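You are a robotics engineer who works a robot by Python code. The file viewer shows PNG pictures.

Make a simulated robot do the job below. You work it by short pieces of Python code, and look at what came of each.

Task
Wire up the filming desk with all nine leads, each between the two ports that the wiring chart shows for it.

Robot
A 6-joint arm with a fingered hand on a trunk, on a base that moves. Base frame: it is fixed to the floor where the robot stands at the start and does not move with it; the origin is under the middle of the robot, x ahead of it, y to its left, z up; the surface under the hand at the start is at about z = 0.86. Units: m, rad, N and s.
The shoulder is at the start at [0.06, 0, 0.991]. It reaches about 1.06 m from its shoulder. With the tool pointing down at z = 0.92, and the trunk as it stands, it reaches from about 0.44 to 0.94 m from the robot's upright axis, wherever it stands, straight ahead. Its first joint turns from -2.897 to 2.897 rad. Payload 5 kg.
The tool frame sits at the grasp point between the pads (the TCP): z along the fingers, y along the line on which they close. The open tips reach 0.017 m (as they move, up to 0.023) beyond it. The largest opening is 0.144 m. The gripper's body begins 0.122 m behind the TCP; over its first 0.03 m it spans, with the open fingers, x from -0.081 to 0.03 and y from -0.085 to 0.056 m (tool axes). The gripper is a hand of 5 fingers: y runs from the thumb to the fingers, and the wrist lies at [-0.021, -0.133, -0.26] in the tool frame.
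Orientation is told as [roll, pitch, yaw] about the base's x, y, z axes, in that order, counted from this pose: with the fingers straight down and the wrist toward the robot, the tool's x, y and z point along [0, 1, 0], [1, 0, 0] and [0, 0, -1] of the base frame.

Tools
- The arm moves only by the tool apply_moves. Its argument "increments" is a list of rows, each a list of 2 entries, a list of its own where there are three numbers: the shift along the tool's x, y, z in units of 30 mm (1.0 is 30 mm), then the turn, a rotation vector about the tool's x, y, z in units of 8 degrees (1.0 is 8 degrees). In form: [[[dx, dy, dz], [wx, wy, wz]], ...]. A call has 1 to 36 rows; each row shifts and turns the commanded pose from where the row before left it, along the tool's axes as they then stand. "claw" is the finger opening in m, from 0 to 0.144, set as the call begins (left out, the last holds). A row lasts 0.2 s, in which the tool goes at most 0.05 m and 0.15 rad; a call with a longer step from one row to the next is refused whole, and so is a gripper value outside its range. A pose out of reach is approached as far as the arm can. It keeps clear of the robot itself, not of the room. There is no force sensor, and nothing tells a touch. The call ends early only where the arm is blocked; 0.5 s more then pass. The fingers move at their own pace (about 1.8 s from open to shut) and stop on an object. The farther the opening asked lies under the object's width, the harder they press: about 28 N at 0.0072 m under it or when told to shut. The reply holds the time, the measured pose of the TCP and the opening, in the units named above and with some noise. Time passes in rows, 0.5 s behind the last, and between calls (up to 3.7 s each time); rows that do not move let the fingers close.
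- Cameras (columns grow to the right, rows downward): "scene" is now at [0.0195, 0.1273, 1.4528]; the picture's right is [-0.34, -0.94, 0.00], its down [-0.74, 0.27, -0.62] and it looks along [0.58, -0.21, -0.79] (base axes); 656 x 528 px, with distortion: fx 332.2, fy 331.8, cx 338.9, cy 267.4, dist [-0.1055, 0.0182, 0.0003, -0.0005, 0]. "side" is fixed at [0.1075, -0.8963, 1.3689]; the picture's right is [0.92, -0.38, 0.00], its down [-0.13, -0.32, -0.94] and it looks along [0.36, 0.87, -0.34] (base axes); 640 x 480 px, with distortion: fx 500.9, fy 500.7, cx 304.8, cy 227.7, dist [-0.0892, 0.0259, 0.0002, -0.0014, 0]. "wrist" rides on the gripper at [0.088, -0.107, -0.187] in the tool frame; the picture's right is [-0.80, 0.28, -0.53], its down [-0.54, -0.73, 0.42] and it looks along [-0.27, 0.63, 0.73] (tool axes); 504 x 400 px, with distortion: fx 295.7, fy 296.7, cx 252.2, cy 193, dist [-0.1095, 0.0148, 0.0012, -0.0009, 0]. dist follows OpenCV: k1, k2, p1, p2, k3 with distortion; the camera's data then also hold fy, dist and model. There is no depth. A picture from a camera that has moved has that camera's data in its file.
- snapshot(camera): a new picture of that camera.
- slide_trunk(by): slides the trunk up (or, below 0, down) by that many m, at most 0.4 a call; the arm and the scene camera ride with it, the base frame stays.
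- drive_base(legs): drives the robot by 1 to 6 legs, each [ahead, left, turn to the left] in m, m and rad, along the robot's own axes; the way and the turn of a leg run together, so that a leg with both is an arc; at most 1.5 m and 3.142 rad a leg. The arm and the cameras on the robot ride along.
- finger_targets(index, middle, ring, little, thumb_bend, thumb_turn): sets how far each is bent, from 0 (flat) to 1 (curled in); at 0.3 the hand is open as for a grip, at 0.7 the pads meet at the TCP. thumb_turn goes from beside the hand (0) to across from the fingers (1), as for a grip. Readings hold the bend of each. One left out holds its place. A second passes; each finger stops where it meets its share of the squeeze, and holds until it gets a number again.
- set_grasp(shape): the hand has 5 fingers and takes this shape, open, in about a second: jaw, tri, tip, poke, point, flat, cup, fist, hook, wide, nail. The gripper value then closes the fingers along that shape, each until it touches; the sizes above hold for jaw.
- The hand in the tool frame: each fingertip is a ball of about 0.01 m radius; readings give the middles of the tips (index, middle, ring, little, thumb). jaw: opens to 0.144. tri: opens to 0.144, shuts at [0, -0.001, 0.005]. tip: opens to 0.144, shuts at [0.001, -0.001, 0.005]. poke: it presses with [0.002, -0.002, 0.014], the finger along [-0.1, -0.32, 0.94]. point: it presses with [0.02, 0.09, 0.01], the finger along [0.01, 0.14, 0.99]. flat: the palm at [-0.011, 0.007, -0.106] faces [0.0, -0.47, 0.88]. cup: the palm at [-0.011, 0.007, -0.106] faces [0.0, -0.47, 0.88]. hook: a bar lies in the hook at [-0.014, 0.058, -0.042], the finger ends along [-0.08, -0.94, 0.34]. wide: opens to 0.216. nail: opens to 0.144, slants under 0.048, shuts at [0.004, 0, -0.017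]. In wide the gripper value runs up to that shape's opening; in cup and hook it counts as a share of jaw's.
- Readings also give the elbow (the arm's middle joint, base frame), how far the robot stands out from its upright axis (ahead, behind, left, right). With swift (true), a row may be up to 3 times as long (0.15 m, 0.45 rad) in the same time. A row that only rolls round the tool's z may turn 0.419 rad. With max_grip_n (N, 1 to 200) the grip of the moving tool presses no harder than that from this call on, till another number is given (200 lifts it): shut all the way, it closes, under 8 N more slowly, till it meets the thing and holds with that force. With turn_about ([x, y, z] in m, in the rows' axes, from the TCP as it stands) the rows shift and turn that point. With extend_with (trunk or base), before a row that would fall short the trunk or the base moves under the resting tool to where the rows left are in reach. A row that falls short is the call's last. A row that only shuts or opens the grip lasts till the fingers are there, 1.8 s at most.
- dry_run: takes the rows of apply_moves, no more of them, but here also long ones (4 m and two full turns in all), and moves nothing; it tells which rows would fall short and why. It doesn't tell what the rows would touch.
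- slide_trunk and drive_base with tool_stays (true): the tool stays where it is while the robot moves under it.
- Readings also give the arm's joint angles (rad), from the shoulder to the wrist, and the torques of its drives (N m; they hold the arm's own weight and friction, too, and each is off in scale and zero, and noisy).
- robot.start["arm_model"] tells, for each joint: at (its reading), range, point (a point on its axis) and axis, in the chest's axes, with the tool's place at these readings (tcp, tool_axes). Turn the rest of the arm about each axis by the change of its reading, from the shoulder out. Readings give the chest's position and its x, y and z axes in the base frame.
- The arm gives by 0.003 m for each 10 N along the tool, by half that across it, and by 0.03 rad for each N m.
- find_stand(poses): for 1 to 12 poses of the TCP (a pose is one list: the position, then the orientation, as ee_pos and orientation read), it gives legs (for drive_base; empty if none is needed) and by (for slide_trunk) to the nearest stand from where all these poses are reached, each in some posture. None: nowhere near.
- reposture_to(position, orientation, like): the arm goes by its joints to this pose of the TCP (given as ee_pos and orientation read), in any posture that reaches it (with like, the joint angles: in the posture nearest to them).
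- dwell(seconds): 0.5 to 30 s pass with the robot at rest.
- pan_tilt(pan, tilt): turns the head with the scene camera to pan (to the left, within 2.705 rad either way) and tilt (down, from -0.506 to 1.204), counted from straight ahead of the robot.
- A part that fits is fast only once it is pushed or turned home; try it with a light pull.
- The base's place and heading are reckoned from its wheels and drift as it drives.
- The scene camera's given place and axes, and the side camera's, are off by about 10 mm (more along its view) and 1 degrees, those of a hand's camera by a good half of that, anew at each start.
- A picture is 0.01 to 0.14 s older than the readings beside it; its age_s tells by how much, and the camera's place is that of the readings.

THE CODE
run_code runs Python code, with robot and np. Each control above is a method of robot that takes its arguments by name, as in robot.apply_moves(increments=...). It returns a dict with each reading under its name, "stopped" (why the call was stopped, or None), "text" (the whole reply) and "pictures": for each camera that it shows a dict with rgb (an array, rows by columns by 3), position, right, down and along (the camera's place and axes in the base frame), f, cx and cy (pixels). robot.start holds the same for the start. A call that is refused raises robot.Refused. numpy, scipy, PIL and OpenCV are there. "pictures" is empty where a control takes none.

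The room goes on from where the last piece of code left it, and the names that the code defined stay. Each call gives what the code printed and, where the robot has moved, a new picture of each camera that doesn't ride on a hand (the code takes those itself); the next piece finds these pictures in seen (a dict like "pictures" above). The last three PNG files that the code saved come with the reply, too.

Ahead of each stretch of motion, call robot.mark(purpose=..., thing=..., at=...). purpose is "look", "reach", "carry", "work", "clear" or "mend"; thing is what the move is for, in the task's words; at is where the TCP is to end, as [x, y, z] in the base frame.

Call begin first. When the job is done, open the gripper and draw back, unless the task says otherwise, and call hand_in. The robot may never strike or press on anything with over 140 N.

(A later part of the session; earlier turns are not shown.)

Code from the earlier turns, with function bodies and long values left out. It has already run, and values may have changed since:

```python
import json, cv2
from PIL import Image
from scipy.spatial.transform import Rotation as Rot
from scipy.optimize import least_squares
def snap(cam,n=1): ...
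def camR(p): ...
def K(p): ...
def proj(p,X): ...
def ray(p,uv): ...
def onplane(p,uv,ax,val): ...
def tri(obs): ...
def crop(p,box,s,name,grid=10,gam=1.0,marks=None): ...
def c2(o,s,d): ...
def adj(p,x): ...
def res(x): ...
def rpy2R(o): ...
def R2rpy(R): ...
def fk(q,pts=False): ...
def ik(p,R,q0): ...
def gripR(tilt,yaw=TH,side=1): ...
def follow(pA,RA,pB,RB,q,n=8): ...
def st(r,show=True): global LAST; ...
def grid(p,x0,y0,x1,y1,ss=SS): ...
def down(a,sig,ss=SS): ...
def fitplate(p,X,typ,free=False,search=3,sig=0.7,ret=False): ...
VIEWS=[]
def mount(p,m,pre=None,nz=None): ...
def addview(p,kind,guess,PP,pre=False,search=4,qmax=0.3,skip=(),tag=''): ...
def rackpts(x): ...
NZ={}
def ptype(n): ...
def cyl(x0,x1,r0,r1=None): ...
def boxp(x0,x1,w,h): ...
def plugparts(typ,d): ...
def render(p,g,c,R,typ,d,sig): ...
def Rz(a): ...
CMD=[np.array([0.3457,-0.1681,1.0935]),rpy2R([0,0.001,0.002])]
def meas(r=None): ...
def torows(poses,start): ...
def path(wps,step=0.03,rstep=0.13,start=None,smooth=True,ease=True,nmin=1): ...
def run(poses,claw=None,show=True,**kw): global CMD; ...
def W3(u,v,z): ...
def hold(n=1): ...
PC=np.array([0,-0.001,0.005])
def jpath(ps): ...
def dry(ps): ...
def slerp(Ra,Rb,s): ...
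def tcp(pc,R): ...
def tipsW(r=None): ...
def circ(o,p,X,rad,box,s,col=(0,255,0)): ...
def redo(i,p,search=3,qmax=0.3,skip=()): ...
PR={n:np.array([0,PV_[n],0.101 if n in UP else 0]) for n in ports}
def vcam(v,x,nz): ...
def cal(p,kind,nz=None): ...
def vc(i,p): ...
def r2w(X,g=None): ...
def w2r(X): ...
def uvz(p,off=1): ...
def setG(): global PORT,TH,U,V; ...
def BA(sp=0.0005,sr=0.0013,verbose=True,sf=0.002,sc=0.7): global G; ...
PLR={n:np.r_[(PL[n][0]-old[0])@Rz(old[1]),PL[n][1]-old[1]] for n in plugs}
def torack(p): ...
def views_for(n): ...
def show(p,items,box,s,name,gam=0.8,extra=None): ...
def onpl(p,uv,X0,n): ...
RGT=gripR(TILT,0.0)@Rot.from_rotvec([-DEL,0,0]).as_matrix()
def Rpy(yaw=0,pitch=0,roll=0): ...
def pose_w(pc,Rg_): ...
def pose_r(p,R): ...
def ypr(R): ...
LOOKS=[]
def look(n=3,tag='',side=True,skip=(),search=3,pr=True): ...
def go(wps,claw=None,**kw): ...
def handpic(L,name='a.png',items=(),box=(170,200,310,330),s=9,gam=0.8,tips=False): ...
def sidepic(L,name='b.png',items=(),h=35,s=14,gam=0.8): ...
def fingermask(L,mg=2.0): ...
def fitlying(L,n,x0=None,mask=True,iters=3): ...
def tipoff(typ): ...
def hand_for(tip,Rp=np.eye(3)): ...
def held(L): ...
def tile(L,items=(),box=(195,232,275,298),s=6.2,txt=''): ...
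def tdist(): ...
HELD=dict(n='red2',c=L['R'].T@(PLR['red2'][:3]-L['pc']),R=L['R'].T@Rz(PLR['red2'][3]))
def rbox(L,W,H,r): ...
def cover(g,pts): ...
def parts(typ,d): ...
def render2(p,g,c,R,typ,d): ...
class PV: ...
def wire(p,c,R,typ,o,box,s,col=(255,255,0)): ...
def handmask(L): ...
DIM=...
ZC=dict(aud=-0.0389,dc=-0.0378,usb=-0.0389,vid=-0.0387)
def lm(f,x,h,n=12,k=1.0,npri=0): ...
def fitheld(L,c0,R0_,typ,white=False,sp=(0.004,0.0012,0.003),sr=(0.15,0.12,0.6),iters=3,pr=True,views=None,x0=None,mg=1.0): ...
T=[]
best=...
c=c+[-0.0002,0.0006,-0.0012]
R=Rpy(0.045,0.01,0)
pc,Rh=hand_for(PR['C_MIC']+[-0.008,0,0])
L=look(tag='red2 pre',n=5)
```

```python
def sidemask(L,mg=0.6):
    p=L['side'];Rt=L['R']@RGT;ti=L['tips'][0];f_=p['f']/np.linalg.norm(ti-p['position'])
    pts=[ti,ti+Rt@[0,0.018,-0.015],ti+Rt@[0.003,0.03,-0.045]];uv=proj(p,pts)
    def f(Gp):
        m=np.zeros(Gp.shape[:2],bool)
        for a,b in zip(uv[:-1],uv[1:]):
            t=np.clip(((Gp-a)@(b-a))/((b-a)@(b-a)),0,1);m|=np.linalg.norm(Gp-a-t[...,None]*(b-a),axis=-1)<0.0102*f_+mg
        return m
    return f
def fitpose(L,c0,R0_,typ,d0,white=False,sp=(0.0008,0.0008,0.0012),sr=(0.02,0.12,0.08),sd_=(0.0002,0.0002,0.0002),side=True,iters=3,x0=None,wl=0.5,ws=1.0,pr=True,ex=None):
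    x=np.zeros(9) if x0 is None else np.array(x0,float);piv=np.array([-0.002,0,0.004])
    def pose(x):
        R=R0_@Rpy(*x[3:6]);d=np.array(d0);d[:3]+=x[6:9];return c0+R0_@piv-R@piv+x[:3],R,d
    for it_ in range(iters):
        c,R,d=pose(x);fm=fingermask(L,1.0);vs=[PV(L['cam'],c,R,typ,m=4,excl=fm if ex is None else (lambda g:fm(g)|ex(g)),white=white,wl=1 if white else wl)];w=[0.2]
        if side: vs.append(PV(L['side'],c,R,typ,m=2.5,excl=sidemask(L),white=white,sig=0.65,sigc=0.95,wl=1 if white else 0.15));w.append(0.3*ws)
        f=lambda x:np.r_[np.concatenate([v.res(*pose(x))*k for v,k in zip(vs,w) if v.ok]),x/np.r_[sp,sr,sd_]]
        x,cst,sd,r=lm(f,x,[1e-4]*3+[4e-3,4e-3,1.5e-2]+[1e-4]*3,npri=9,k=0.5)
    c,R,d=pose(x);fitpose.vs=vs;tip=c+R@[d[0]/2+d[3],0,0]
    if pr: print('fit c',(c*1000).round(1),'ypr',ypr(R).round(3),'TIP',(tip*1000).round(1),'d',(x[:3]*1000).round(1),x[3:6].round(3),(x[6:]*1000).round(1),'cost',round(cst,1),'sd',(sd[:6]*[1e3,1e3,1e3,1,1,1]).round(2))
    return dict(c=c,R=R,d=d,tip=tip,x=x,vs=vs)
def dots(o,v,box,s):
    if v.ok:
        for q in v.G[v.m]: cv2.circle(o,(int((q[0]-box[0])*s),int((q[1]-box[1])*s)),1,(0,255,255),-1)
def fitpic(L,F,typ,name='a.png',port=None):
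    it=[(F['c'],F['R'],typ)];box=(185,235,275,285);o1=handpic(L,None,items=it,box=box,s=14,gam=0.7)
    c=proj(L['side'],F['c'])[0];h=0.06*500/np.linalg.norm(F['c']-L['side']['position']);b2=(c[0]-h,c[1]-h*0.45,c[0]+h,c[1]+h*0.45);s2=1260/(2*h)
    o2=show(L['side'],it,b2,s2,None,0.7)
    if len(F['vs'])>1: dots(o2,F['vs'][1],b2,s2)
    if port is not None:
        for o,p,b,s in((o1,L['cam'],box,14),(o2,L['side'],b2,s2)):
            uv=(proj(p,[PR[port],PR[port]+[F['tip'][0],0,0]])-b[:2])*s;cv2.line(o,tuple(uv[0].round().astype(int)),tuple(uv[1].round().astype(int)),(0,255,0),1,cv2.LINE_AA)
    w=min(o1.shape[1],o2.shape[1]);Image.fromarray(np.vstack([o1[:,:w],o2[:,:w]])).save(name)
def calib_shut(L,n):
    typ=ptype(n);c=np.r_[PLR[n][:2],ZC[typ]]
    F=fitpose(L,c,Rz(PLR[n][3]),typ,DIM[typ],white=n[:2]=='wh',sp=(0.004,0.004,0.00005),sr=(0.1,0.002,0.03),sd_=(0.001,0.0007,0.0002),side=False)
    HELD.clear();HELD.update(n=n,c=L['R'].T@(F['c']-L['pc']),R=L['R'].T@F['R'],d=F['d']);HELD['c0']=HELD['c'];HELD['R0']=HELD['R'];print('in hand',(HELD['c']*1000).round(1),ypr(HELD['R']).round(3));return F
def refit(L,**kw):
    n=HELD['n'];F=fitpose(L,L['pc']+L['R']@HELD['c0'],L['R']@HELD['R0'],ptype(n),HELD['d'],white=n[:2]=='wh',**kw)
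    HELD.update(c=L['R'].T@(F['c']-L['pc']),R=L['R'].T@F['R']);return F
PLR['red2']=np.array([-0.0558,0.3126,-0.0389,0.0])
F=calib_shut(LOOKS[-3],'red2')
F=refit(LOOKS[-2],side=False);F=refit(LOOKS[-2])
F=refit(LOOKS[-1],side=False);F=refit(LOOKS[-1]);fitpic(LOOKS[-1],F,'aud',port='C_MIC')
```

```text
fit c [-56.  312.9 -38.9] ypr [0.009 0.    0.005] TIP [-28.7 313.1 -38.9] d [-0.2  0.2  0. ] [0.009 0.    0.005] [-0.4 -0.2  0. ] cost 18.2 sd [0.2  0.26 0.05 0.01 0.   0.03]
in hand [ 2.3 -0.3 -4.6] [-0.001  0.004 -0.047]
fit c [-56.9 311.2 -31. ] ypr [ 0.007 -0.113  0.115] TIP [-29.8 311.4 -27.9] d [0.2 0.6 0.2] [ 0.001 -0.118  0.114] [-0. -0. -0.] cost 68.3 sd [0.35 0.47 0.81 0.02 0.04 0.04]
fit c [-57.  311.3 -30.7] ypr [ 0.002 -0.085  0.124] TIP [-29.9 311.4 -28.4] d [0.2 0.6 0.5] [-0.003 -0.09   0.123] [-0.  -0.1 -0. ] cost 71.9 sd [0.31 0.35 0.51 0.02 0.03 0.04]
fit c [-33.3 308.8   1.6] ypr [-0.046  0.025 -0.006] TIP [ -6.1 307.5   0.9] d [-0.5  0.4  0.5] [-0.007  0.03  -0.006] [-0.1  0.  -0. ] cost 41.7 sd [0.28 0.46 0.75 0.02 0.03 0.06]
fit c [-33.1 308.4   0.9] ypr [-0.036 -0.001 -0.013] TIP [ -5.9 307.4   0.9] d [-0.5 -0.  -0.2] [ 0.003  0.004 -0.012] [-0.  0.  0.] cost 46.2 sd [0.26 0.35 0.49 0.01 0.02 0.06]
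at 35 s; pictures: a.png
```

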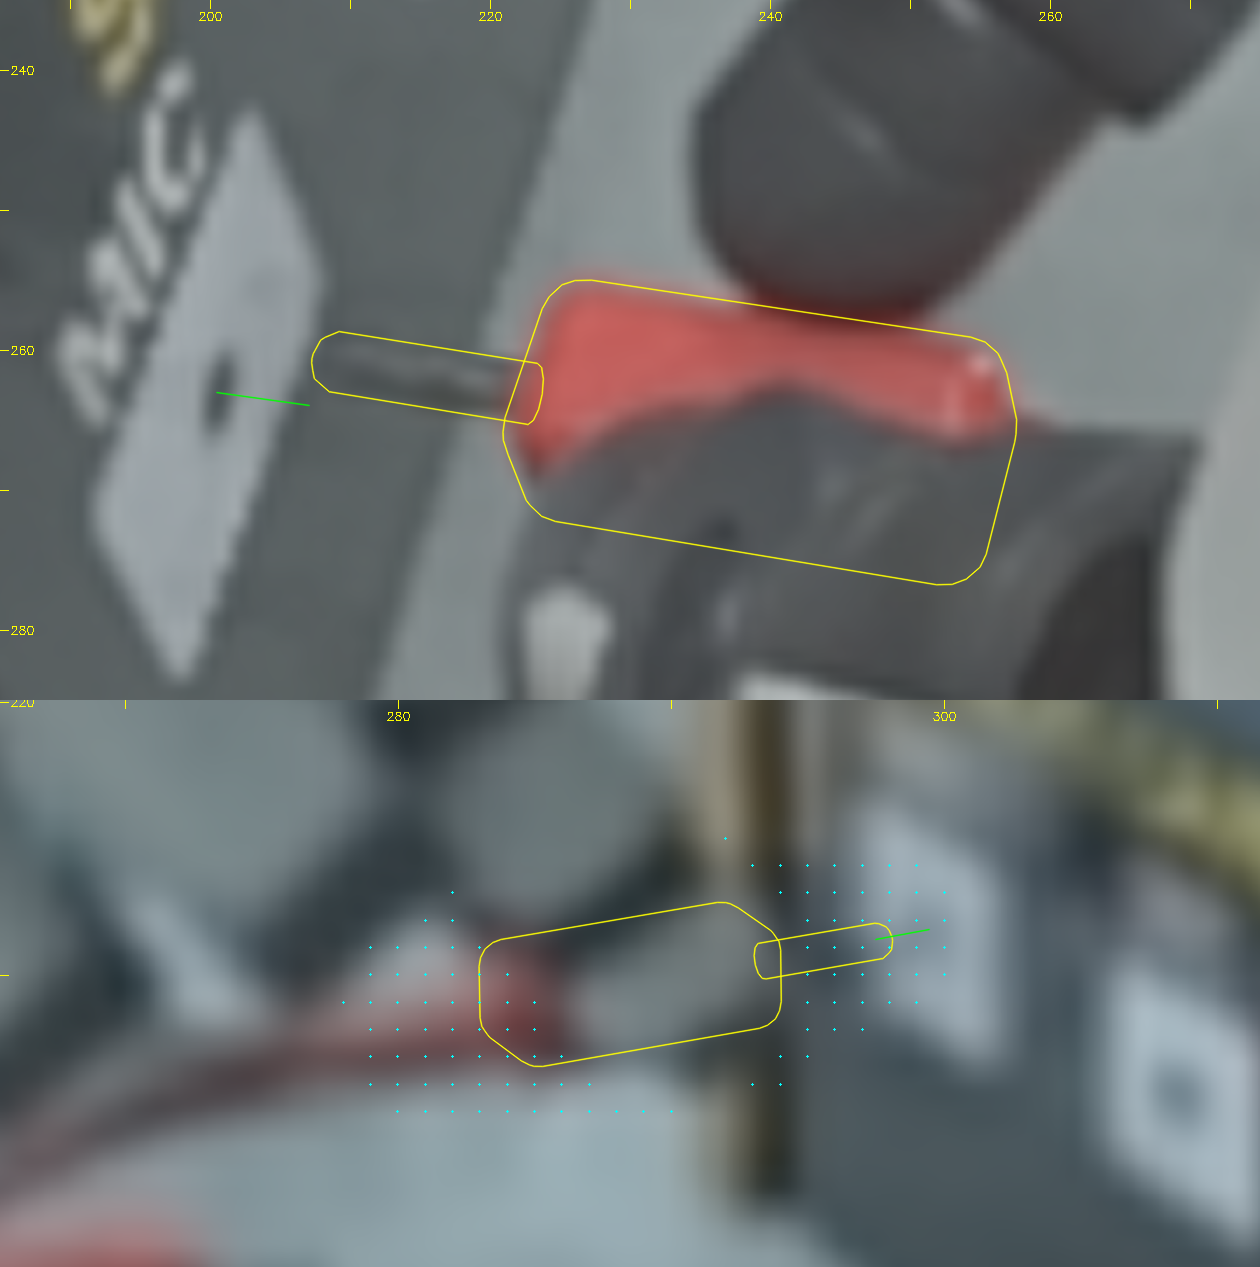

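```python
def tipoff(typ,d=None):
    d=HELD['d'] if d is None and 'd' in HELD else (DIM[typ] if d is None else d);return np.array([d[0]/2+d[3],0,0])
def servo(L,tip,Rp=np.eye(3)):
    # commanded pinch pose that brings the held plug's tip to 'tip', allowing for the present gap between command and actual
    pc,Rh=hand_for(tip,Rp);cp,cR=L['cmd']
    return pc+(cp-L['pc']),cR@L['R'].T@Rh
L=LOOKS[-1];P=PR['C_MIC']
A=servo(L,P+[-0.0058,0,0]);B=servo(L,P+[-0.002,0,0])
robot.mark(purpose='work',thing='red lead: plug into the camera MIC port',at=pose_w(*servo(L,P+[0.014,0,0]))[0].tolist())
run([pose_w(*A),pose_w((A[0]+B[0])/2,B[1]),pose_w(*B)])
L=look(tag='red2 near',n=4,skip=('C_MIC',));F=refit(L);fitpic(L,F,'aud',port='C_MIC')
```

```text
t 36.3 stop None uvz [-0.0365  0.3091  0.0063] err mm [ 0.5 -0.7 -2.3] rot [ 0.001 -0.002 -0.003] w 0.0061 
   tips [0.0007, 0.0124, 0.0056] [0.001, -0.0161, 0.0041] tau [1.49, -31.75, 0.02, -12.63, -2.77, -1.11, -0.11] chestz 0.8615
look red2 near 8 ports rms 0.06 pinch [-33.7 310.1   2.6] ypr [-0.005 -0.011  0.061] | vs cmd [-0.  -0.5 -2.3] [-0.002 -0.003 -0.   ] | vs read [-0.6  0.2  0. ]
fit c [-30.3 311.6  -0.6] ypr [-0.009 -0.011  0.041] TIP [ -3.  311.3  -0.3] d [1.1 1.3 1.3] [-0.004 -0.004  0.026] [ 0. -0. -0.] cost 52.5 sd [0.29 0.34 0.5  0.01 0.02 0.05]
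at 36 s; pictures: scene, side, a.png
```

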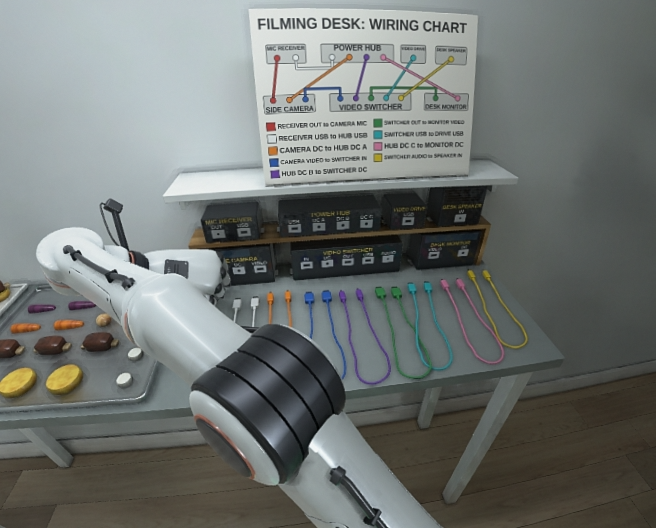

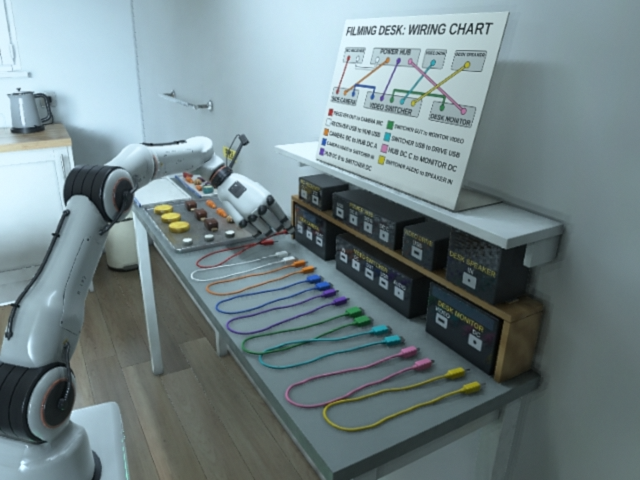

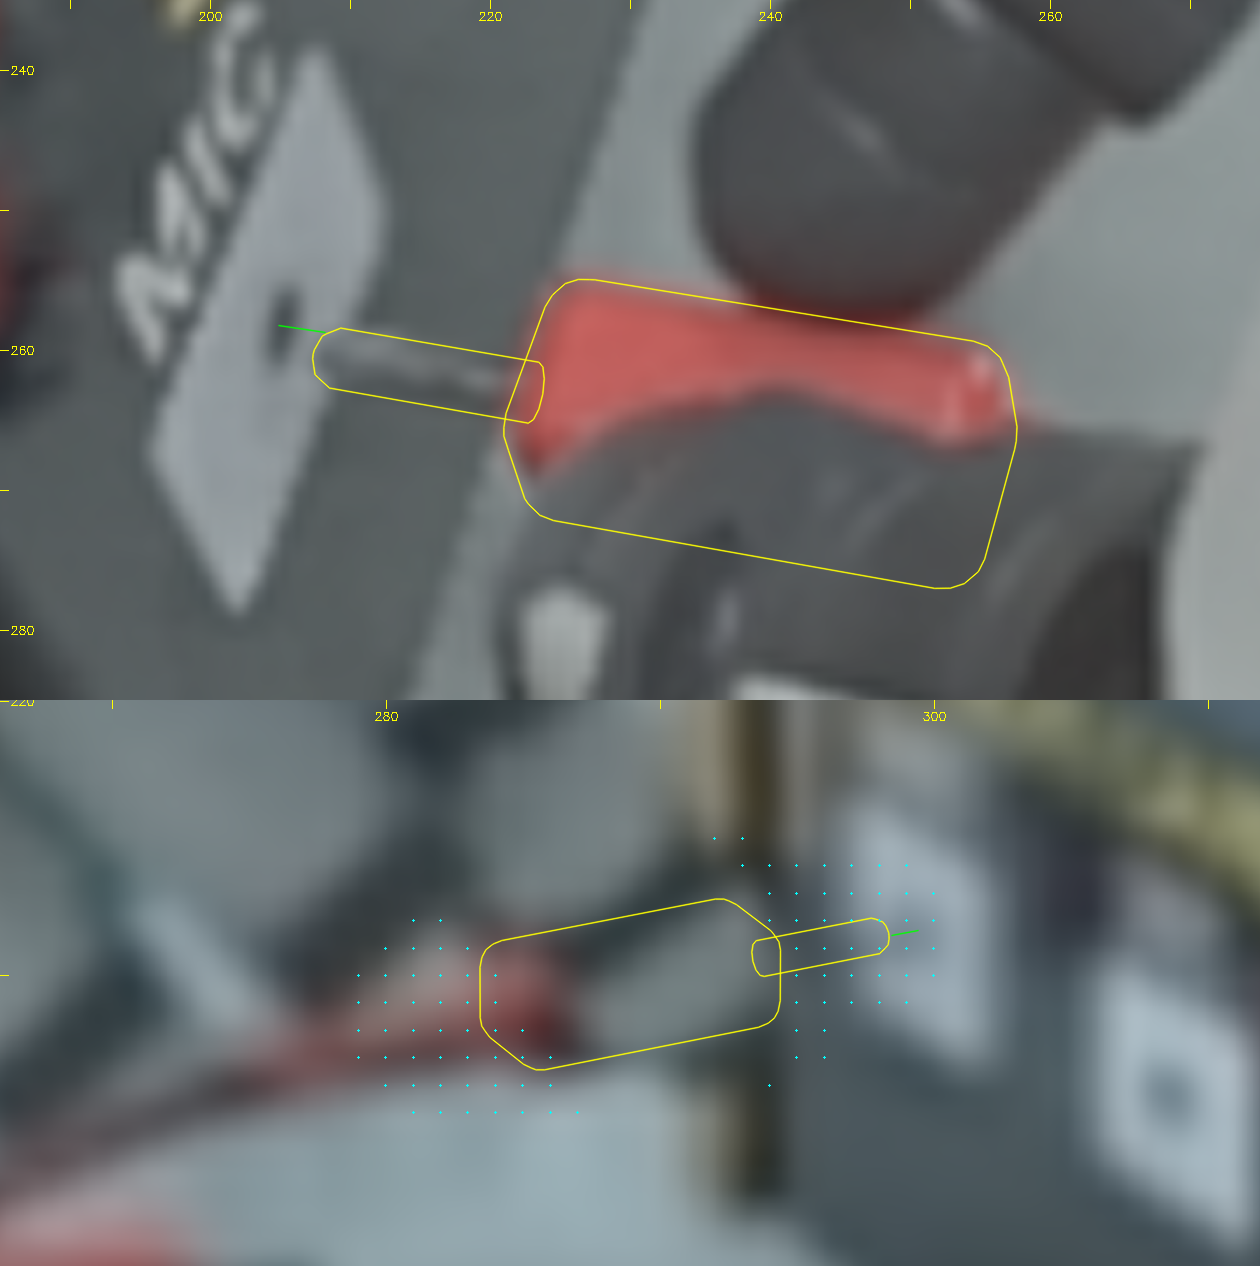

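```python
offs=[];rots=[]
for Lj in LOOKS:
    Rc=camR(Lj['cam']);offs.append(Rc.T@(Lj['pc']-Lj['cam']['position']));rots.append(Rc.T@Lj['R'])
offs=np.array(offs);print((offs-offs.mean(0)).round(4)*1000)
HE=(offs.mean(0),Rot.from_matrix(rots).mean().as_matrix());print(np.array([Rot.from_matrix(r_@HE[1].T).as_rotvec() for r_ in rots]).std(0))
def fixlook(L):
    Rc=camR(L['cam']);L['pc']=L['cam']['position']+Rc@HE[0];L['R']=Rc@HE[1]
    L['tips']=L['pc']+(np.array(L['r']['fingertips'])[[0,4]]-PC)@(L['R']@RGT).T
for Lj in LOOKS: fixlook(Lj);print(Lj['tag'],(Lj['pc']*1000).round(1),((Lj['pc']-Lj['cmd'][0])*1000).round(1),ypr(Lj['R']@Lj['cmd'][1].T).round(3),'tips z',(Lj['tips'][:,2]*1000).round(1),'nz',(NZ[Lj['i']]*1000).round(1))
F=calib_shut(LOOKS[-4],'red2')
for j in(-2,-1):
    F=refit(LOOKS[j],side=False);F=refit(LOOKS[j])
```

```text
[[ 0.6  0.5  0.4]
 [ 0.6  0.6  0.5]
 [-0.6  1.1  1.7]
 [-0.6  1.1  1.7]
 [-0.2 -2.5 -0.7]
 [ 0.8 -0.4 -1.4]
 [ 0.6 -0.  -0.6]
 [-0.7  0.4  1.5]
 [ 0.7 -0.2 -2. ]
 [ 0.1 -0.9 -0.1]
 [ 0.2 -0.9 -0.7]
 [-0.9  0.3  0.8]
 [-0.7  0.8 -0.4]
 [-0.7  0.9 -0.4]
 [ 1.1 -1.6 -0.1]
 [-1.2  0.3 -1. ]
 [ 1.   0.5  0.7]]
[0.001  0.0018 0.0011]
red2 open [-84.3 300.5 -32.4] [ 0.3 -0.5  1.1] [ 0.001 -0.005 -0.001] tips z [-32.5 -32.1] nz [-0.4 -0.4 -0.4  0.5  0.1  3. ]
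red2 shut [-84.  300.2 -32.5] [ 0.5 -0.8  1. ] [ 0.001 -0.003 -0.002] tips z [-30.8 -32.3] nz [-0.4 -0.4 -0.4  0.7  0.3  3. ]
red2 lifted [-77.  304.1 -10.2] [-0.4  0.1 -1.7] [0.003 0.003 0.003] tips z [-7.7 -8. ] nz [ 1.5 -0.1 -1.3 -0.6  1.6  0.8]
red2 lifted again [-77.  304.1 -10.2] [-0.4  0.1 -1.7] [0.003 0.003 0.003] tips z [-7.7 -8. ] nz [ 1.5 -0.1 -1.3 -0.6  1.6  0.8]
red2 down [-76.6 303.9 -28. ] [-0.1 -0.1  1. ] [ 0.004 -0.002  0.003] tips z [-25.7 -25.8] nz [ 0.8 -1.   1.1 -0.   1.   2.4]
red2 released [-76.4 303.2 -30.5] [ 0.2 -0.8 -1.5] [0.003 0.002 0.003] tips z [-29.8 -31.6] nz [-0.6 -0.2  0.3 -0.1  2.6 -0.3]
red2 open low [-77.1 303.5 -34.3] [ 0.4 -1.7  2.2] [ 0.002 -0.002 -0.002] tips z [-34.3 -31.5] nz [-0.5  0.4  0.1 -1.   0.8  0.6]
red2 shut5 [-78.2 305.  -33.8] [-0.6 -0.7  1.7] [ 0.003 -0.002  0.   ] tips z [-34.3 -32.7] nz [ 1.  -0.8 -1.   0.1  1.6  1.8]
red2 carried [-51.6 307.9   3. ] [ 0.3 -1.1 -0.8] [0.    0.001 0.002] tips z [3.6 4.6] nz [-0.2  0.3  0.3 -0.7 -0.3  1.4]
nail 20 [-59.9 309.    2.9] [ 0.1  0.  -0.9] [-0.001 -0.002 -0.002] tips z [4.1 1.8] nz [ 1.2  0.6  0.  -0.8  1.2  1. ]
nail 20 [-59.8 308.9   2.9] [ 0.1 -0.  -0.9] [-0.001 -0.002 -0.002] tips z [22.3 20.9] nz [ 1.2  0.7  0.  -0.8  1.2  1. ]
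red2 open 3 [-58.5 311.  -34.2] [ 1.  -1.4  0.8] [-0.001 -0.005  0.001] tips z [-34.  -32.3] nz [ 0.7  0.7 -0.7  0.2  1.2  1.3]
shut8 [-58.7 311.9 -34.1] [ 0.7 -0.4  0.9] [ 0.    -0.004  0.002] tips z [-33.  -32.1] nz [ 0.8  0.6 -0.6  0.3  1.1  1.5]
shut8 later [-58.7 311.8 -34.1] [ 0.7 -0.5  0.9] [ 0.    -0.004  0.002] tips z [-33.  -32.1] nz [ 0.8  0.6 -0.7  0.3  1.2  1.4]
lift8 [-58.9 311.6 -27.9] [ 0.6 -0.7 -0.9] [-0.001 -0.001 -0.001] tips z [-27.7 -27.1] nz [ 0.2 -0.7 -0.1 -0.2  0.3  0.7]
red2 pre [-35.8 307.5   5.1] [ 1.8 -1.7 -0.7] [-0.002  0.001 -0.004] tips z [5.3 6.2] nz [0.8 0.2 0.6 0.8 0.9 3.1]
red2 near [-32.9 310.5   3.6] [ 0.8 -0.2 -1.3] [-0.002 -0.002 -0.   ] tips z [3.6 5. ] nz [-0.9  0.2 -0.1 -0.6 -1.2  0.8]
fit c [-56.  312.9 -38.9] ypr [0.007 0.    0.005] TIP [-28.7 313.1 -38.9] d [-0.2  0.3  0. ] [0.007 0.    0.005] [-0.4 -0.2  0. ] cost 24.2 sd [0.22 0.26 0.05 0.01 0.   0.03]
in hand [ 2.7  0.8 -4.8] [-0.001  0.004 -0.047]
fit c [-33.2 308.6   1.3] ypr [-0.045  0.022 -0.002] TIP [ -6.  307.4   0.7] d [-0.2  0.2  1.1] [-0.003  0.027  0.001] [-0.1 -0.  -0. ] cost 39.0 sd [0.3  0.45 0.73 0.02 0.03 0.05]
fit c [-33.1 308.3   0.8] ypr [-0.038  0.001 -0.009] TIP [ -5.8 307.2   0.7] d [-0.1 -0.1  0.5] [ 0.004  0.006 -0.006] [-0.  0.  0.] cost 42.5 sd [0.28 0.35 0.49 0.01 0.02 0.05]
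fit c [-30.4 311.8  -0.2] ypr [-0.012  0.014  0.006] TIP [ -3.1 311.4  -0.6] d [-0.2  0.3  1. ] [-0.006  0.02  -0.008] [-0. -0.  0.] cost 40.4 sd [0.32 0.45 0.78 0.02 0.03 0.05]
fit c [-30.3 311.6  -0.4] ypr [-0.009 -0.002  0.001] TIP [ -3.1 311.4  -0.4] d [-0.2  0.2  0.7] [-0.003  0.005 -0.013] [-0. -0.  0.] cost 44.2 sd [0.31 0.35 0.51 0.01 0.02 0.05]
at 36 s; pictures: none, as the robot has not moved
```

```python
_look=look
def look(n=3,tag='',side=True,skip=(),search=3,pr=True):
    L=_look(n,tag,side,skip,search,False);fixlook(L);cp,cR=L['cmd']
    if pr: print('look',tag,len(VIEWS[L['i']]['ob']),'ports; pinch',(L['pc']*1000).round(1),'ypr',ypr(L['R']).round(3),'| vs cmd',((L['pc']-cp)*1000).round(1),ypr(L['R']@cR.T).round(3),'tipdist',round(tdist()*1000,1))
    return L
L=LOOKS[-1];P=PR['C_MIC'];Rp=Rpy(0,0,0)
run([pose_w(*servo(L,P+[u,0,0])) for u in(-0.0028,-0.001,0.001,0.003,0.005)])
L=look(tag='red2 in5',n=3,skip=('C_MIC',));F=refit(L,sp=(0.003,0.001,0.0012));fitpic(L,F,'aud',port='C_MIC')
```

```text
t 37.8 stop None uvz [-0.0304  0.3089  0.0087] err mm [-1.5  0.8 -0.3] rot [-0.    -0.002 -0.003] w 0.0082 
   tips [0.0013, 0.0116, 0.0054] [0.001, -0.0161, 0.0041] tau [1.72, -31.76, 0.04, -12.54, -3.01, -1.71, 0.09] chestz 0.8615
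look red2 in5 7 ports; pinch [-25.8 308.8   4.3] ypr [ 0.004 -0.009  0.061] | vs cmd [-0.2 -0.2 -1. ] [-0.002 -0.002  0.001] tipdist 27.7
fit c [-23.9 310.1   0.3] ypr [ 0.009 -0.024  0.018] TIP [  3.3 310.3   1. ] d [-1.   0.1  0.8] [ 0.006 -0.019  0.004] [0. 0. 0.] cost 37.5 sd [0.33 0.37 0.51 0.01 0.03 0.06]
at 38 s; pictures: scene, side, a.png
```

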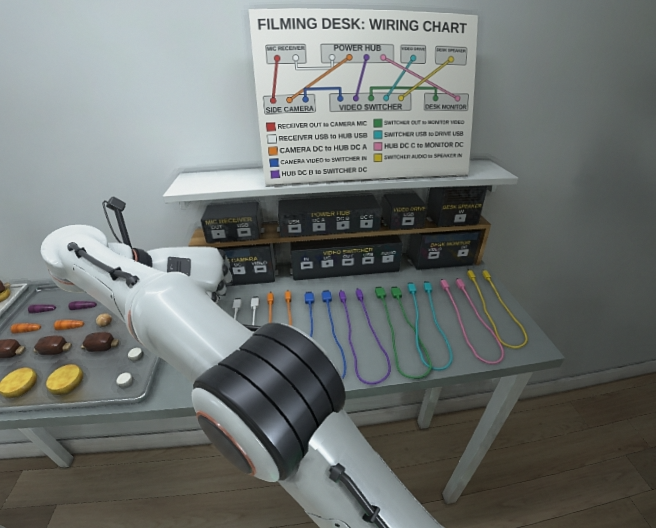

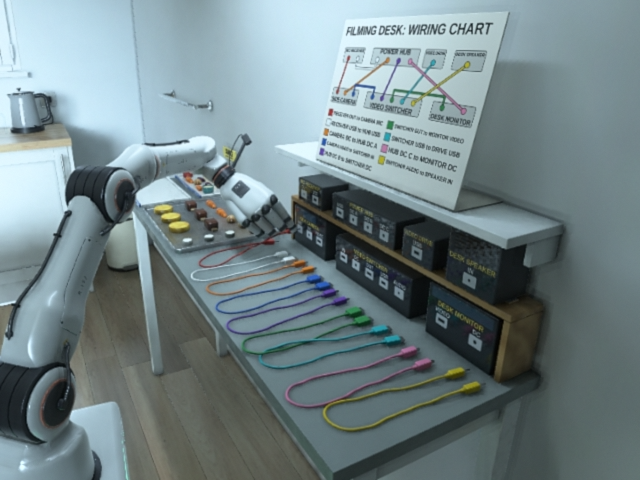

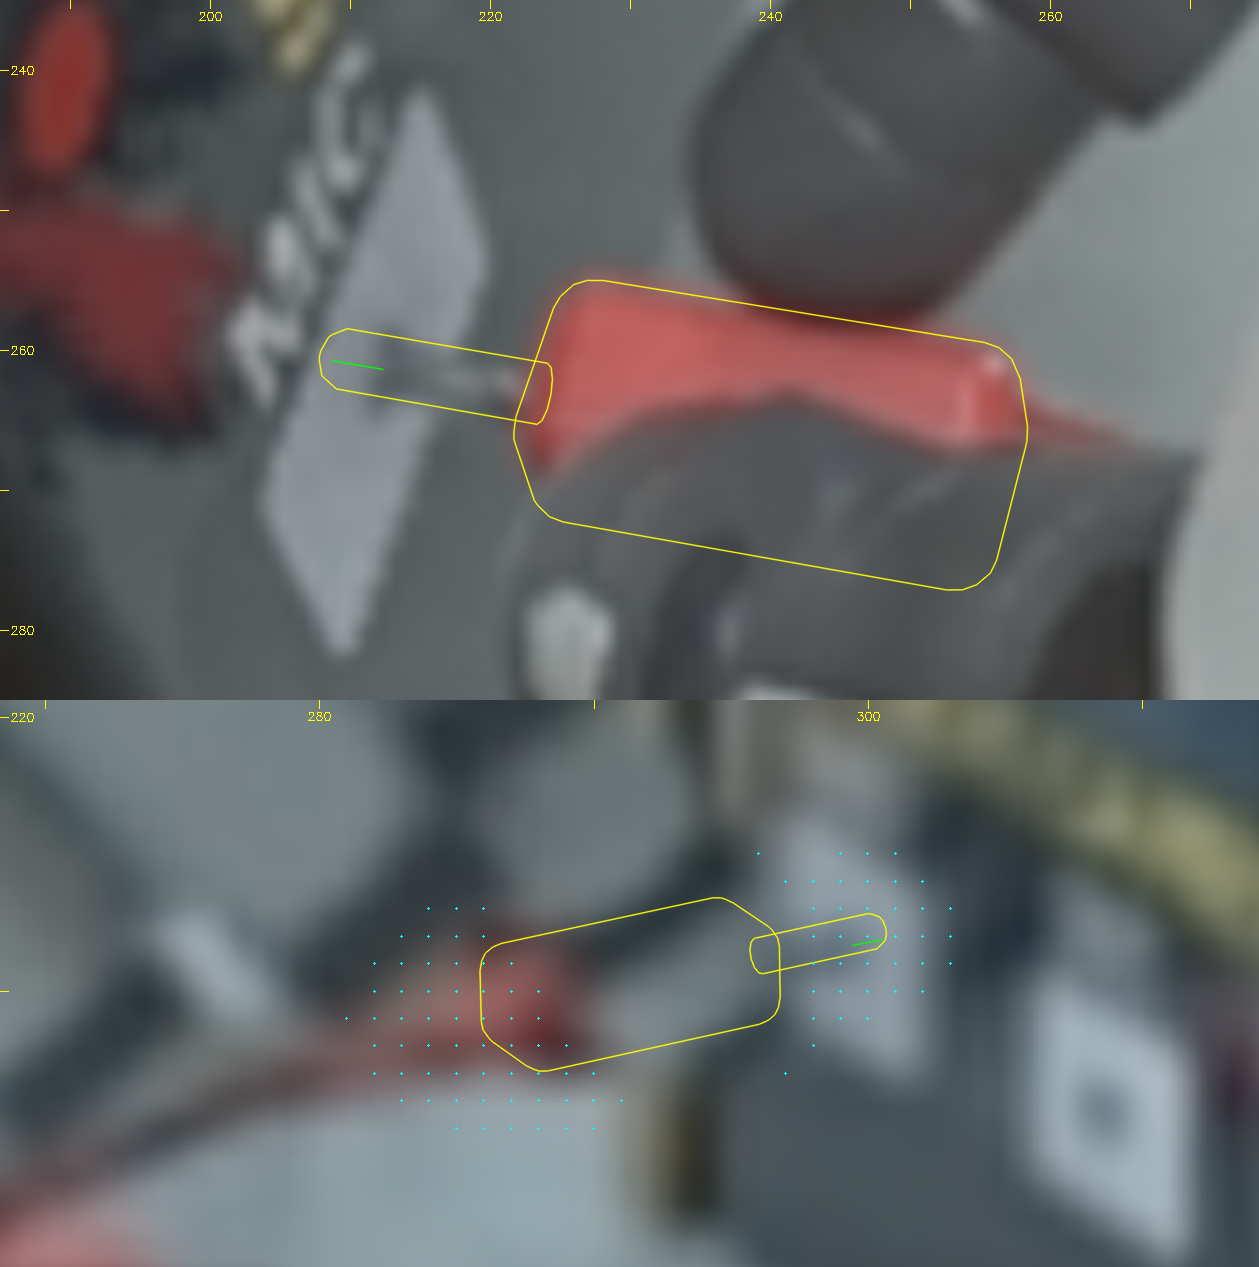

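```python
c0=pose_r(*CMD)
run([pose_w(c0[0]+[u,0,0],c0[1]) for u in(0.0025,0.005,0.0075,0.010,0.012)])
L=look(tag='red2 home?',n=3,skip=('C_MIC',));F=refit(L,sp=(0.005,0.001,0.0012));fitpic(L,F,'aud',port='C_MIC')
```

```text
t 39.3 stop None uvz [-0.0174  0.308   0.0103] err mm [-0.5 -0.2  1.3] rot [-0.    -0.003 -0.005] w 0.0072 
   tips [0.0019, 0.0079, 0.004] [0.0019, -0.0104, 0.0024] tau [1.93, -30.77, -0.2, -11.14, -2.42, -1.31, -0.05] chestz 0.8615
look red2 home? 5 ports; pinch [-13.6 307.9   6.7] ypr [ 0.004 -0.011  0.061] | vs cmd [-0.  -1.1  1.4] [-0.002 -0.004  0.001] tipdist 18.4
fit c [-11.6 309.7   0.7] ypr [ 0.005 -0.073  0.045] TIP [ 15.6 309.9   2.7] d [-1.   0.6 -1.3] [ 0.003 -0.066  0.031] [0. 0. 0.] cost 19.9 sd [0.66 0.68 0.6  0.02 0.04 0.08]
at 39 s; pictures: scene, side, a.png
```

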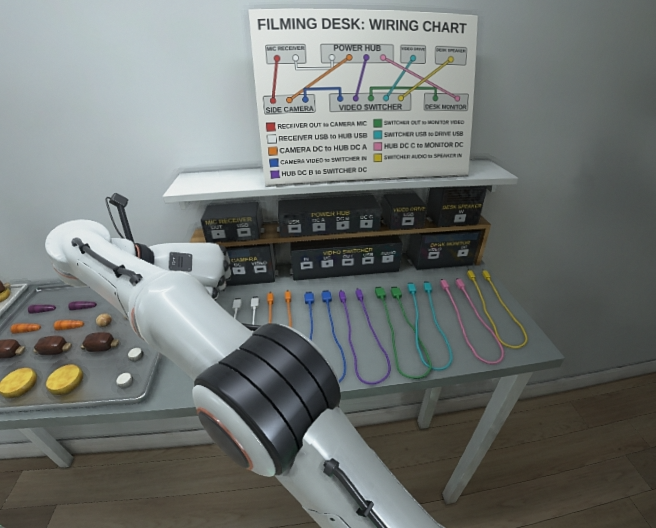

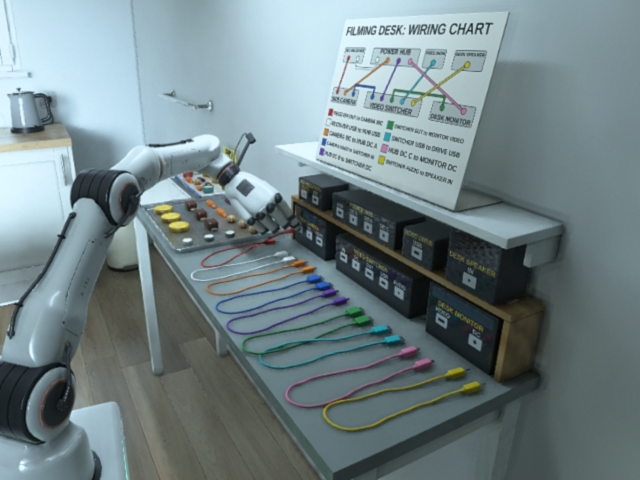

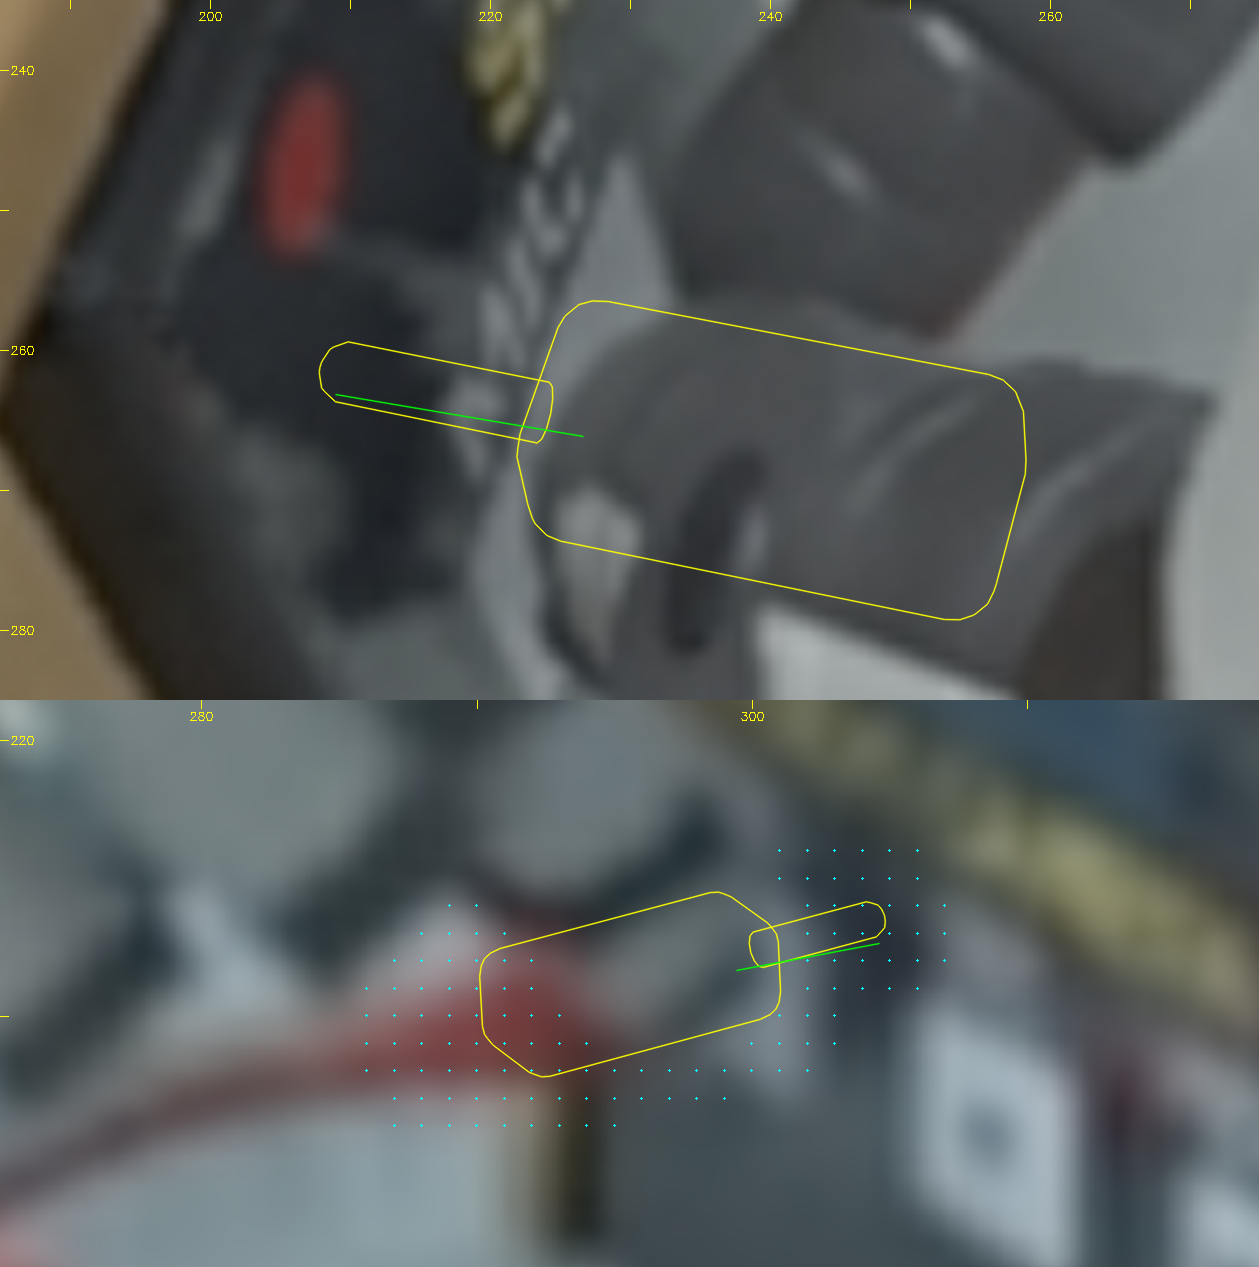

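```python
run(hold(1),claw=0.02)
c0=pose_r(*CMD)
go([(np.array([-0.0205,0.3105,0.001]),Rpy(0,0,0.02))],step=0.005)
L=look(tag='red2 let go',n=4,skip=('C_MIC',))
def fitport(L,n,port,side=True,u0=-0.015,mask=True,pr=True):
    typ=ptype(n);d=DIM[typ] if HELD.get('n')!=n else HELD['d'];best=None
    rnd=typ in('aud','dc')
    def pose(x):
        R=Rpy(*x[1:4]);return PR[port]+[x[0],x[4],x[5]]-R@[d[0]/2,0,0],R
    x=np.array([u0+d[0]/2,0,0,0,0,0.]);sg=np.array([0.01,0.04,0.06,0.4 if rnd else 0.06,0.0004,0.0004])
    for it_ in range(3):
        c,R=pose(x);ex=(lambda g,fm=fingermask(L,1.0):fm(g)) if mask else None
        vs=[PV(L['cam'],c,R,typ,m=4,excl=ex,white=n[:2]=='wh',wl=1 if n[:2]=='wh' else 0.15)];w=[0.2]
        if side: vs.append(PV(L['side'],c,R,typ,m=2.5,excl=sidemask(L) if mask else None,white=n[:2]=='wh',sig=0.65,sigc=0.95,wl=1 if n[:2]=='wh' else 0.1));w.append(0.3)
        dd=np.array(d);dd[3]=0.0002
        f=lambda x:np.r_[np.concatenate([v.res(*pose(x),dd)*k for v,k in zip(vs,w) if v.ok]),x/sg]
        x,cst,sd,r=lm(f,x,[1e-4,4e-3,4e-3,1.5e-2,1e-4,1e-4],npri=6,k=0.5)
    c,R=pose(x)
    if pr: print('in port',port,'gap mm',round(-x[0]*1000,2),'ypr',x[1:4].round(3),'off',(x[4:]*1000).round(1),'cost',round(cst,1))
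    return dict(c=c,R=R,d=d,tip=c+R@[d[0]/2+d[3],0,0],vs=vs,gap=-x[0])
F=fitport(L,'red2','C_MIC',u0=-0.017);fitpic(L,F,'aud')
```

```text
t 40.6 stop None uvz [-0.0152  0.3058  0.0075] err mm [ 1.8 -2.3 -1.5] rot [-0.    -0.003 -0.005] w 0.0205 
   tips [0.0015, 0.0206, 0.0061] [0.0, -0.0217, 0.0043] tau [0.68, -32.77, -0.22, -12.37, -2.71, -1.11, -0.05] chestz 0.8615
t 41.4 stop None uvz [-0.0228  0.3101  0.0042] err mm [ 1.   0.3 -0.6] rot [ 0.004 -0.002  0.006] w 0.0201 
   tips [0.0015, 0.0206, 0.0061] [0.0002, -0.0208, 0.0044] tau [0.85, -32.48, -0.1, -12.51, -2.79, -1.09, -0.07] chestz 0.8615
look red2 let go 8 ports; pinch [-19.3 310.7   0.8] ypr [ 0.006 -0.003  0.024] | vs cmd [ 1.2  0.2 -0.2] [ 0.006 -0.003  0.004] tipdist 41.5
in port C_MIC gap mm 5.41 ypr [-0.011 -0.018 -0.518] off [ 0.3 -0.2] cost 49.4
at 41 s; pictures: scene, side, a.png
```

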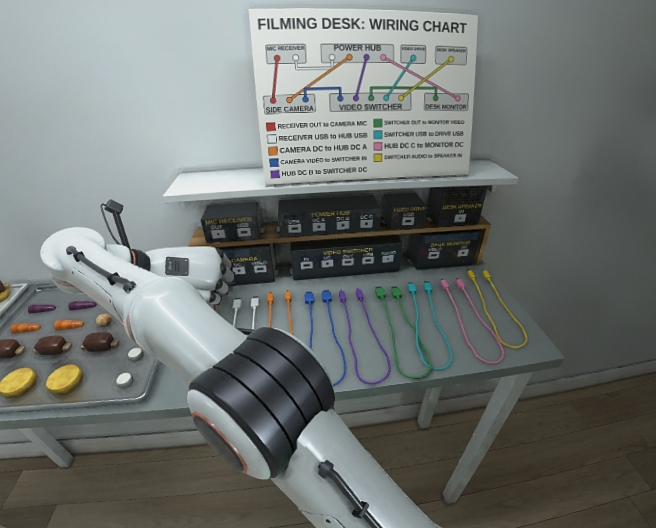

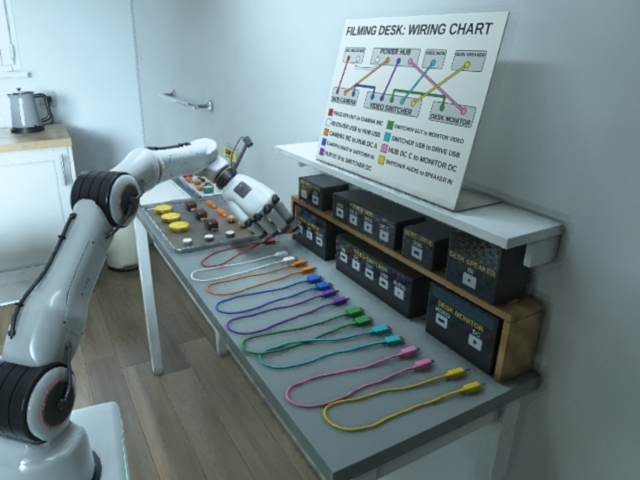

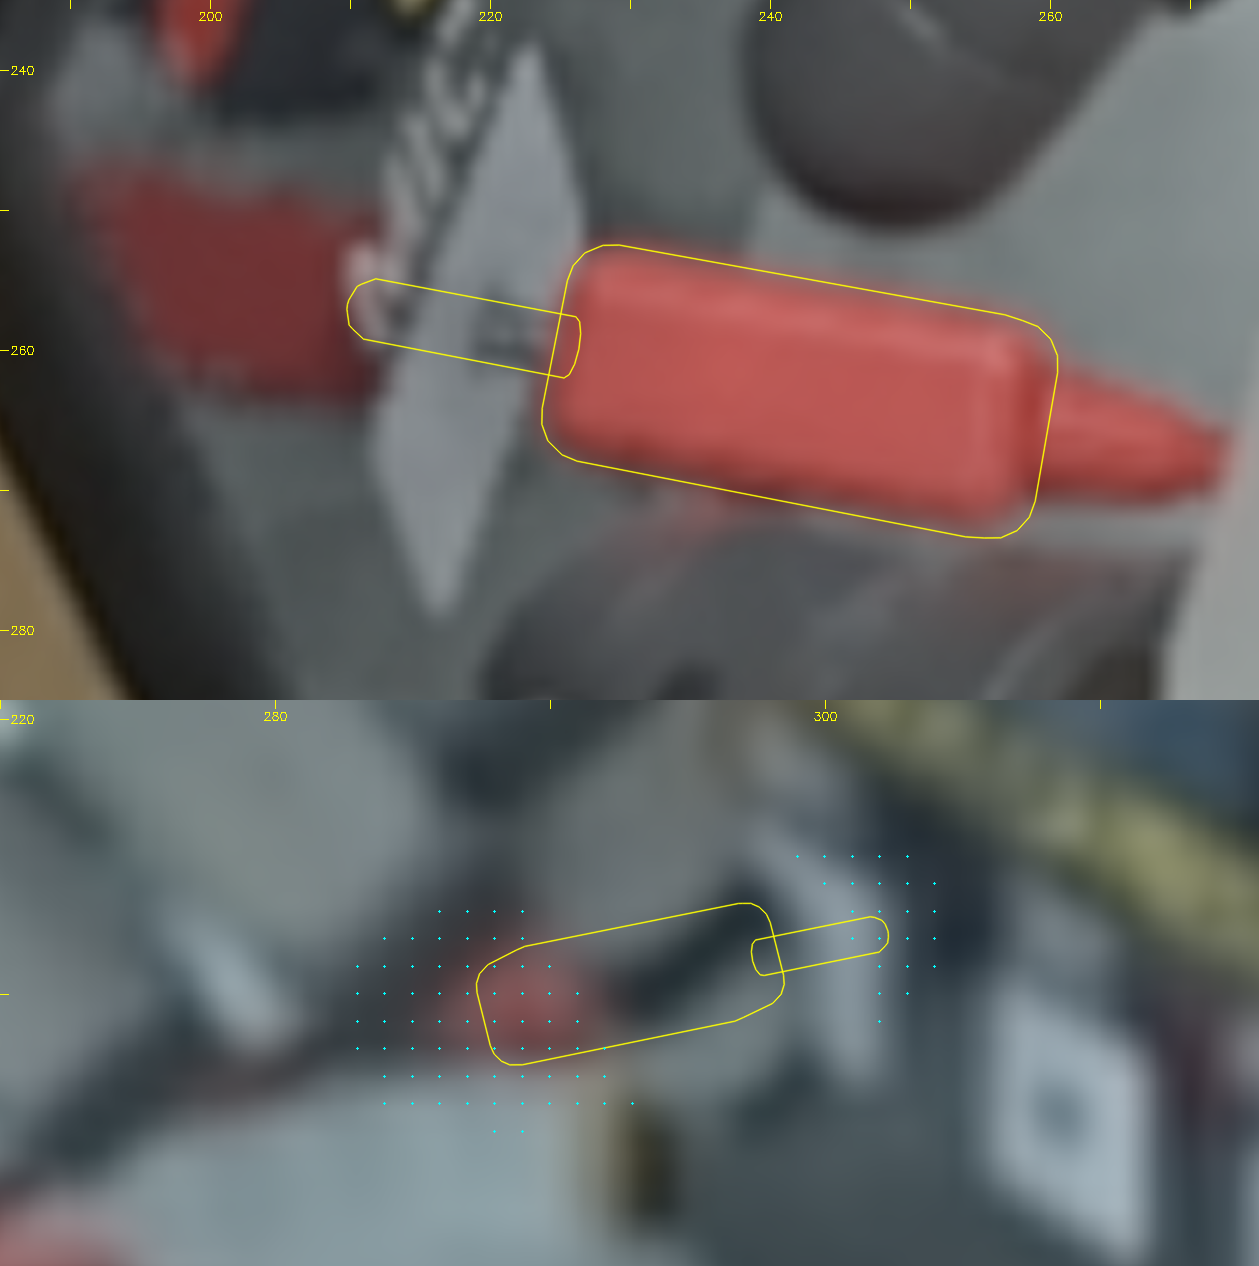

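```python
cp,cR=L['cmd'];pc=np.array([-0.0232,0.3102,0.0])+(cp-L['pc'])*[0,1,1]
go([(pc,cR)],step=0.005)
run(hold(1),claw=0.0,max_grip_n=22)
La=look(tag='regrip',n=3,skip=('C_MIC',));Fa=fitport(La,'red2','C_MIC',u0=-0.019)
c0=pose_r(*CMD)
run([pose_w(c0[0]+[u,0,0],c0[1]) for u in(0.003,0.006,0.0085)])
L=look(tag='pressed',n=3,skip=('C_MIC',));F=fitport(L,'red2','C_MIC',u0=-0.015);fitpic(L,F,'aud');fitpic(La,Fa,'aud','b.png')
```

```text
t 41.9 stop None uvz [-0.0254  0.3088  0.0037] err mm [ 1.1 -0.5 -0.3] rot [ 0.003 -0.002  0.005] w 0.0201 
   tips [0.0015, 0.0206, 0.0061] [0.0002, -0.0208, 0.0044] tau [0.74, -32.5, -0.08, -12.26, -2.65, -1.08, -0.06] chestz 0.8615
t 43.2 stop None uvz [-0.0273  0.3095  0.0042] err mm [-0.8  0.2  0.2] rot [0.004 0.002 0.002] w 0.0092 
   tips [0.0041, 0.0134, 0.0061] [0.0007, -0.015, 0.0039] tau [1.96, -32.6, -0.04, -12.85, -3.26, -1.43, 0.02] chestz 0.8614
look regrip 8 ports; pinch [-22.8 309.7  -0.2] ypr [ 0.004 -0.001  0.024] | vs cmd [ 0.4 -0.2 -0.4] [ 0.004 -0.001  0.004] tipdist 28.7
in port C_MIC gap mm 5.43 ypr [ 0.034  0.023 -0.307] off [-0.1  0.1] cost 35.1
t 44.2 stop None uvz [-0.0233  0.3101  0.0054] err mm [-5.2  0.8  1.4] rot [0.003 0.001 0.001] w 0.009 
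   tips [0.0041, 0.0134, 0.0061] [-0.0022, -0.0142, 0.0034] tau [5.09, -32.17, -0.33, -12.94, -4.08, -3.53, 0.3] chestz 0.862
look pressed 7 ports; pinch [-19.7 310.3   1.5] ypr [0.001 0.001 0.025] | vs cmd [-5.   0.3  1.3] [0.001 0.001 0.005] tipdist 28.4
in port C_MIC gap mm 5.23 ypr [ 0.034  0.034 -0.312] off [-0.2  0.1] cost 43.7
at 44 s; pictures: scene, side, a.png, b.png
```

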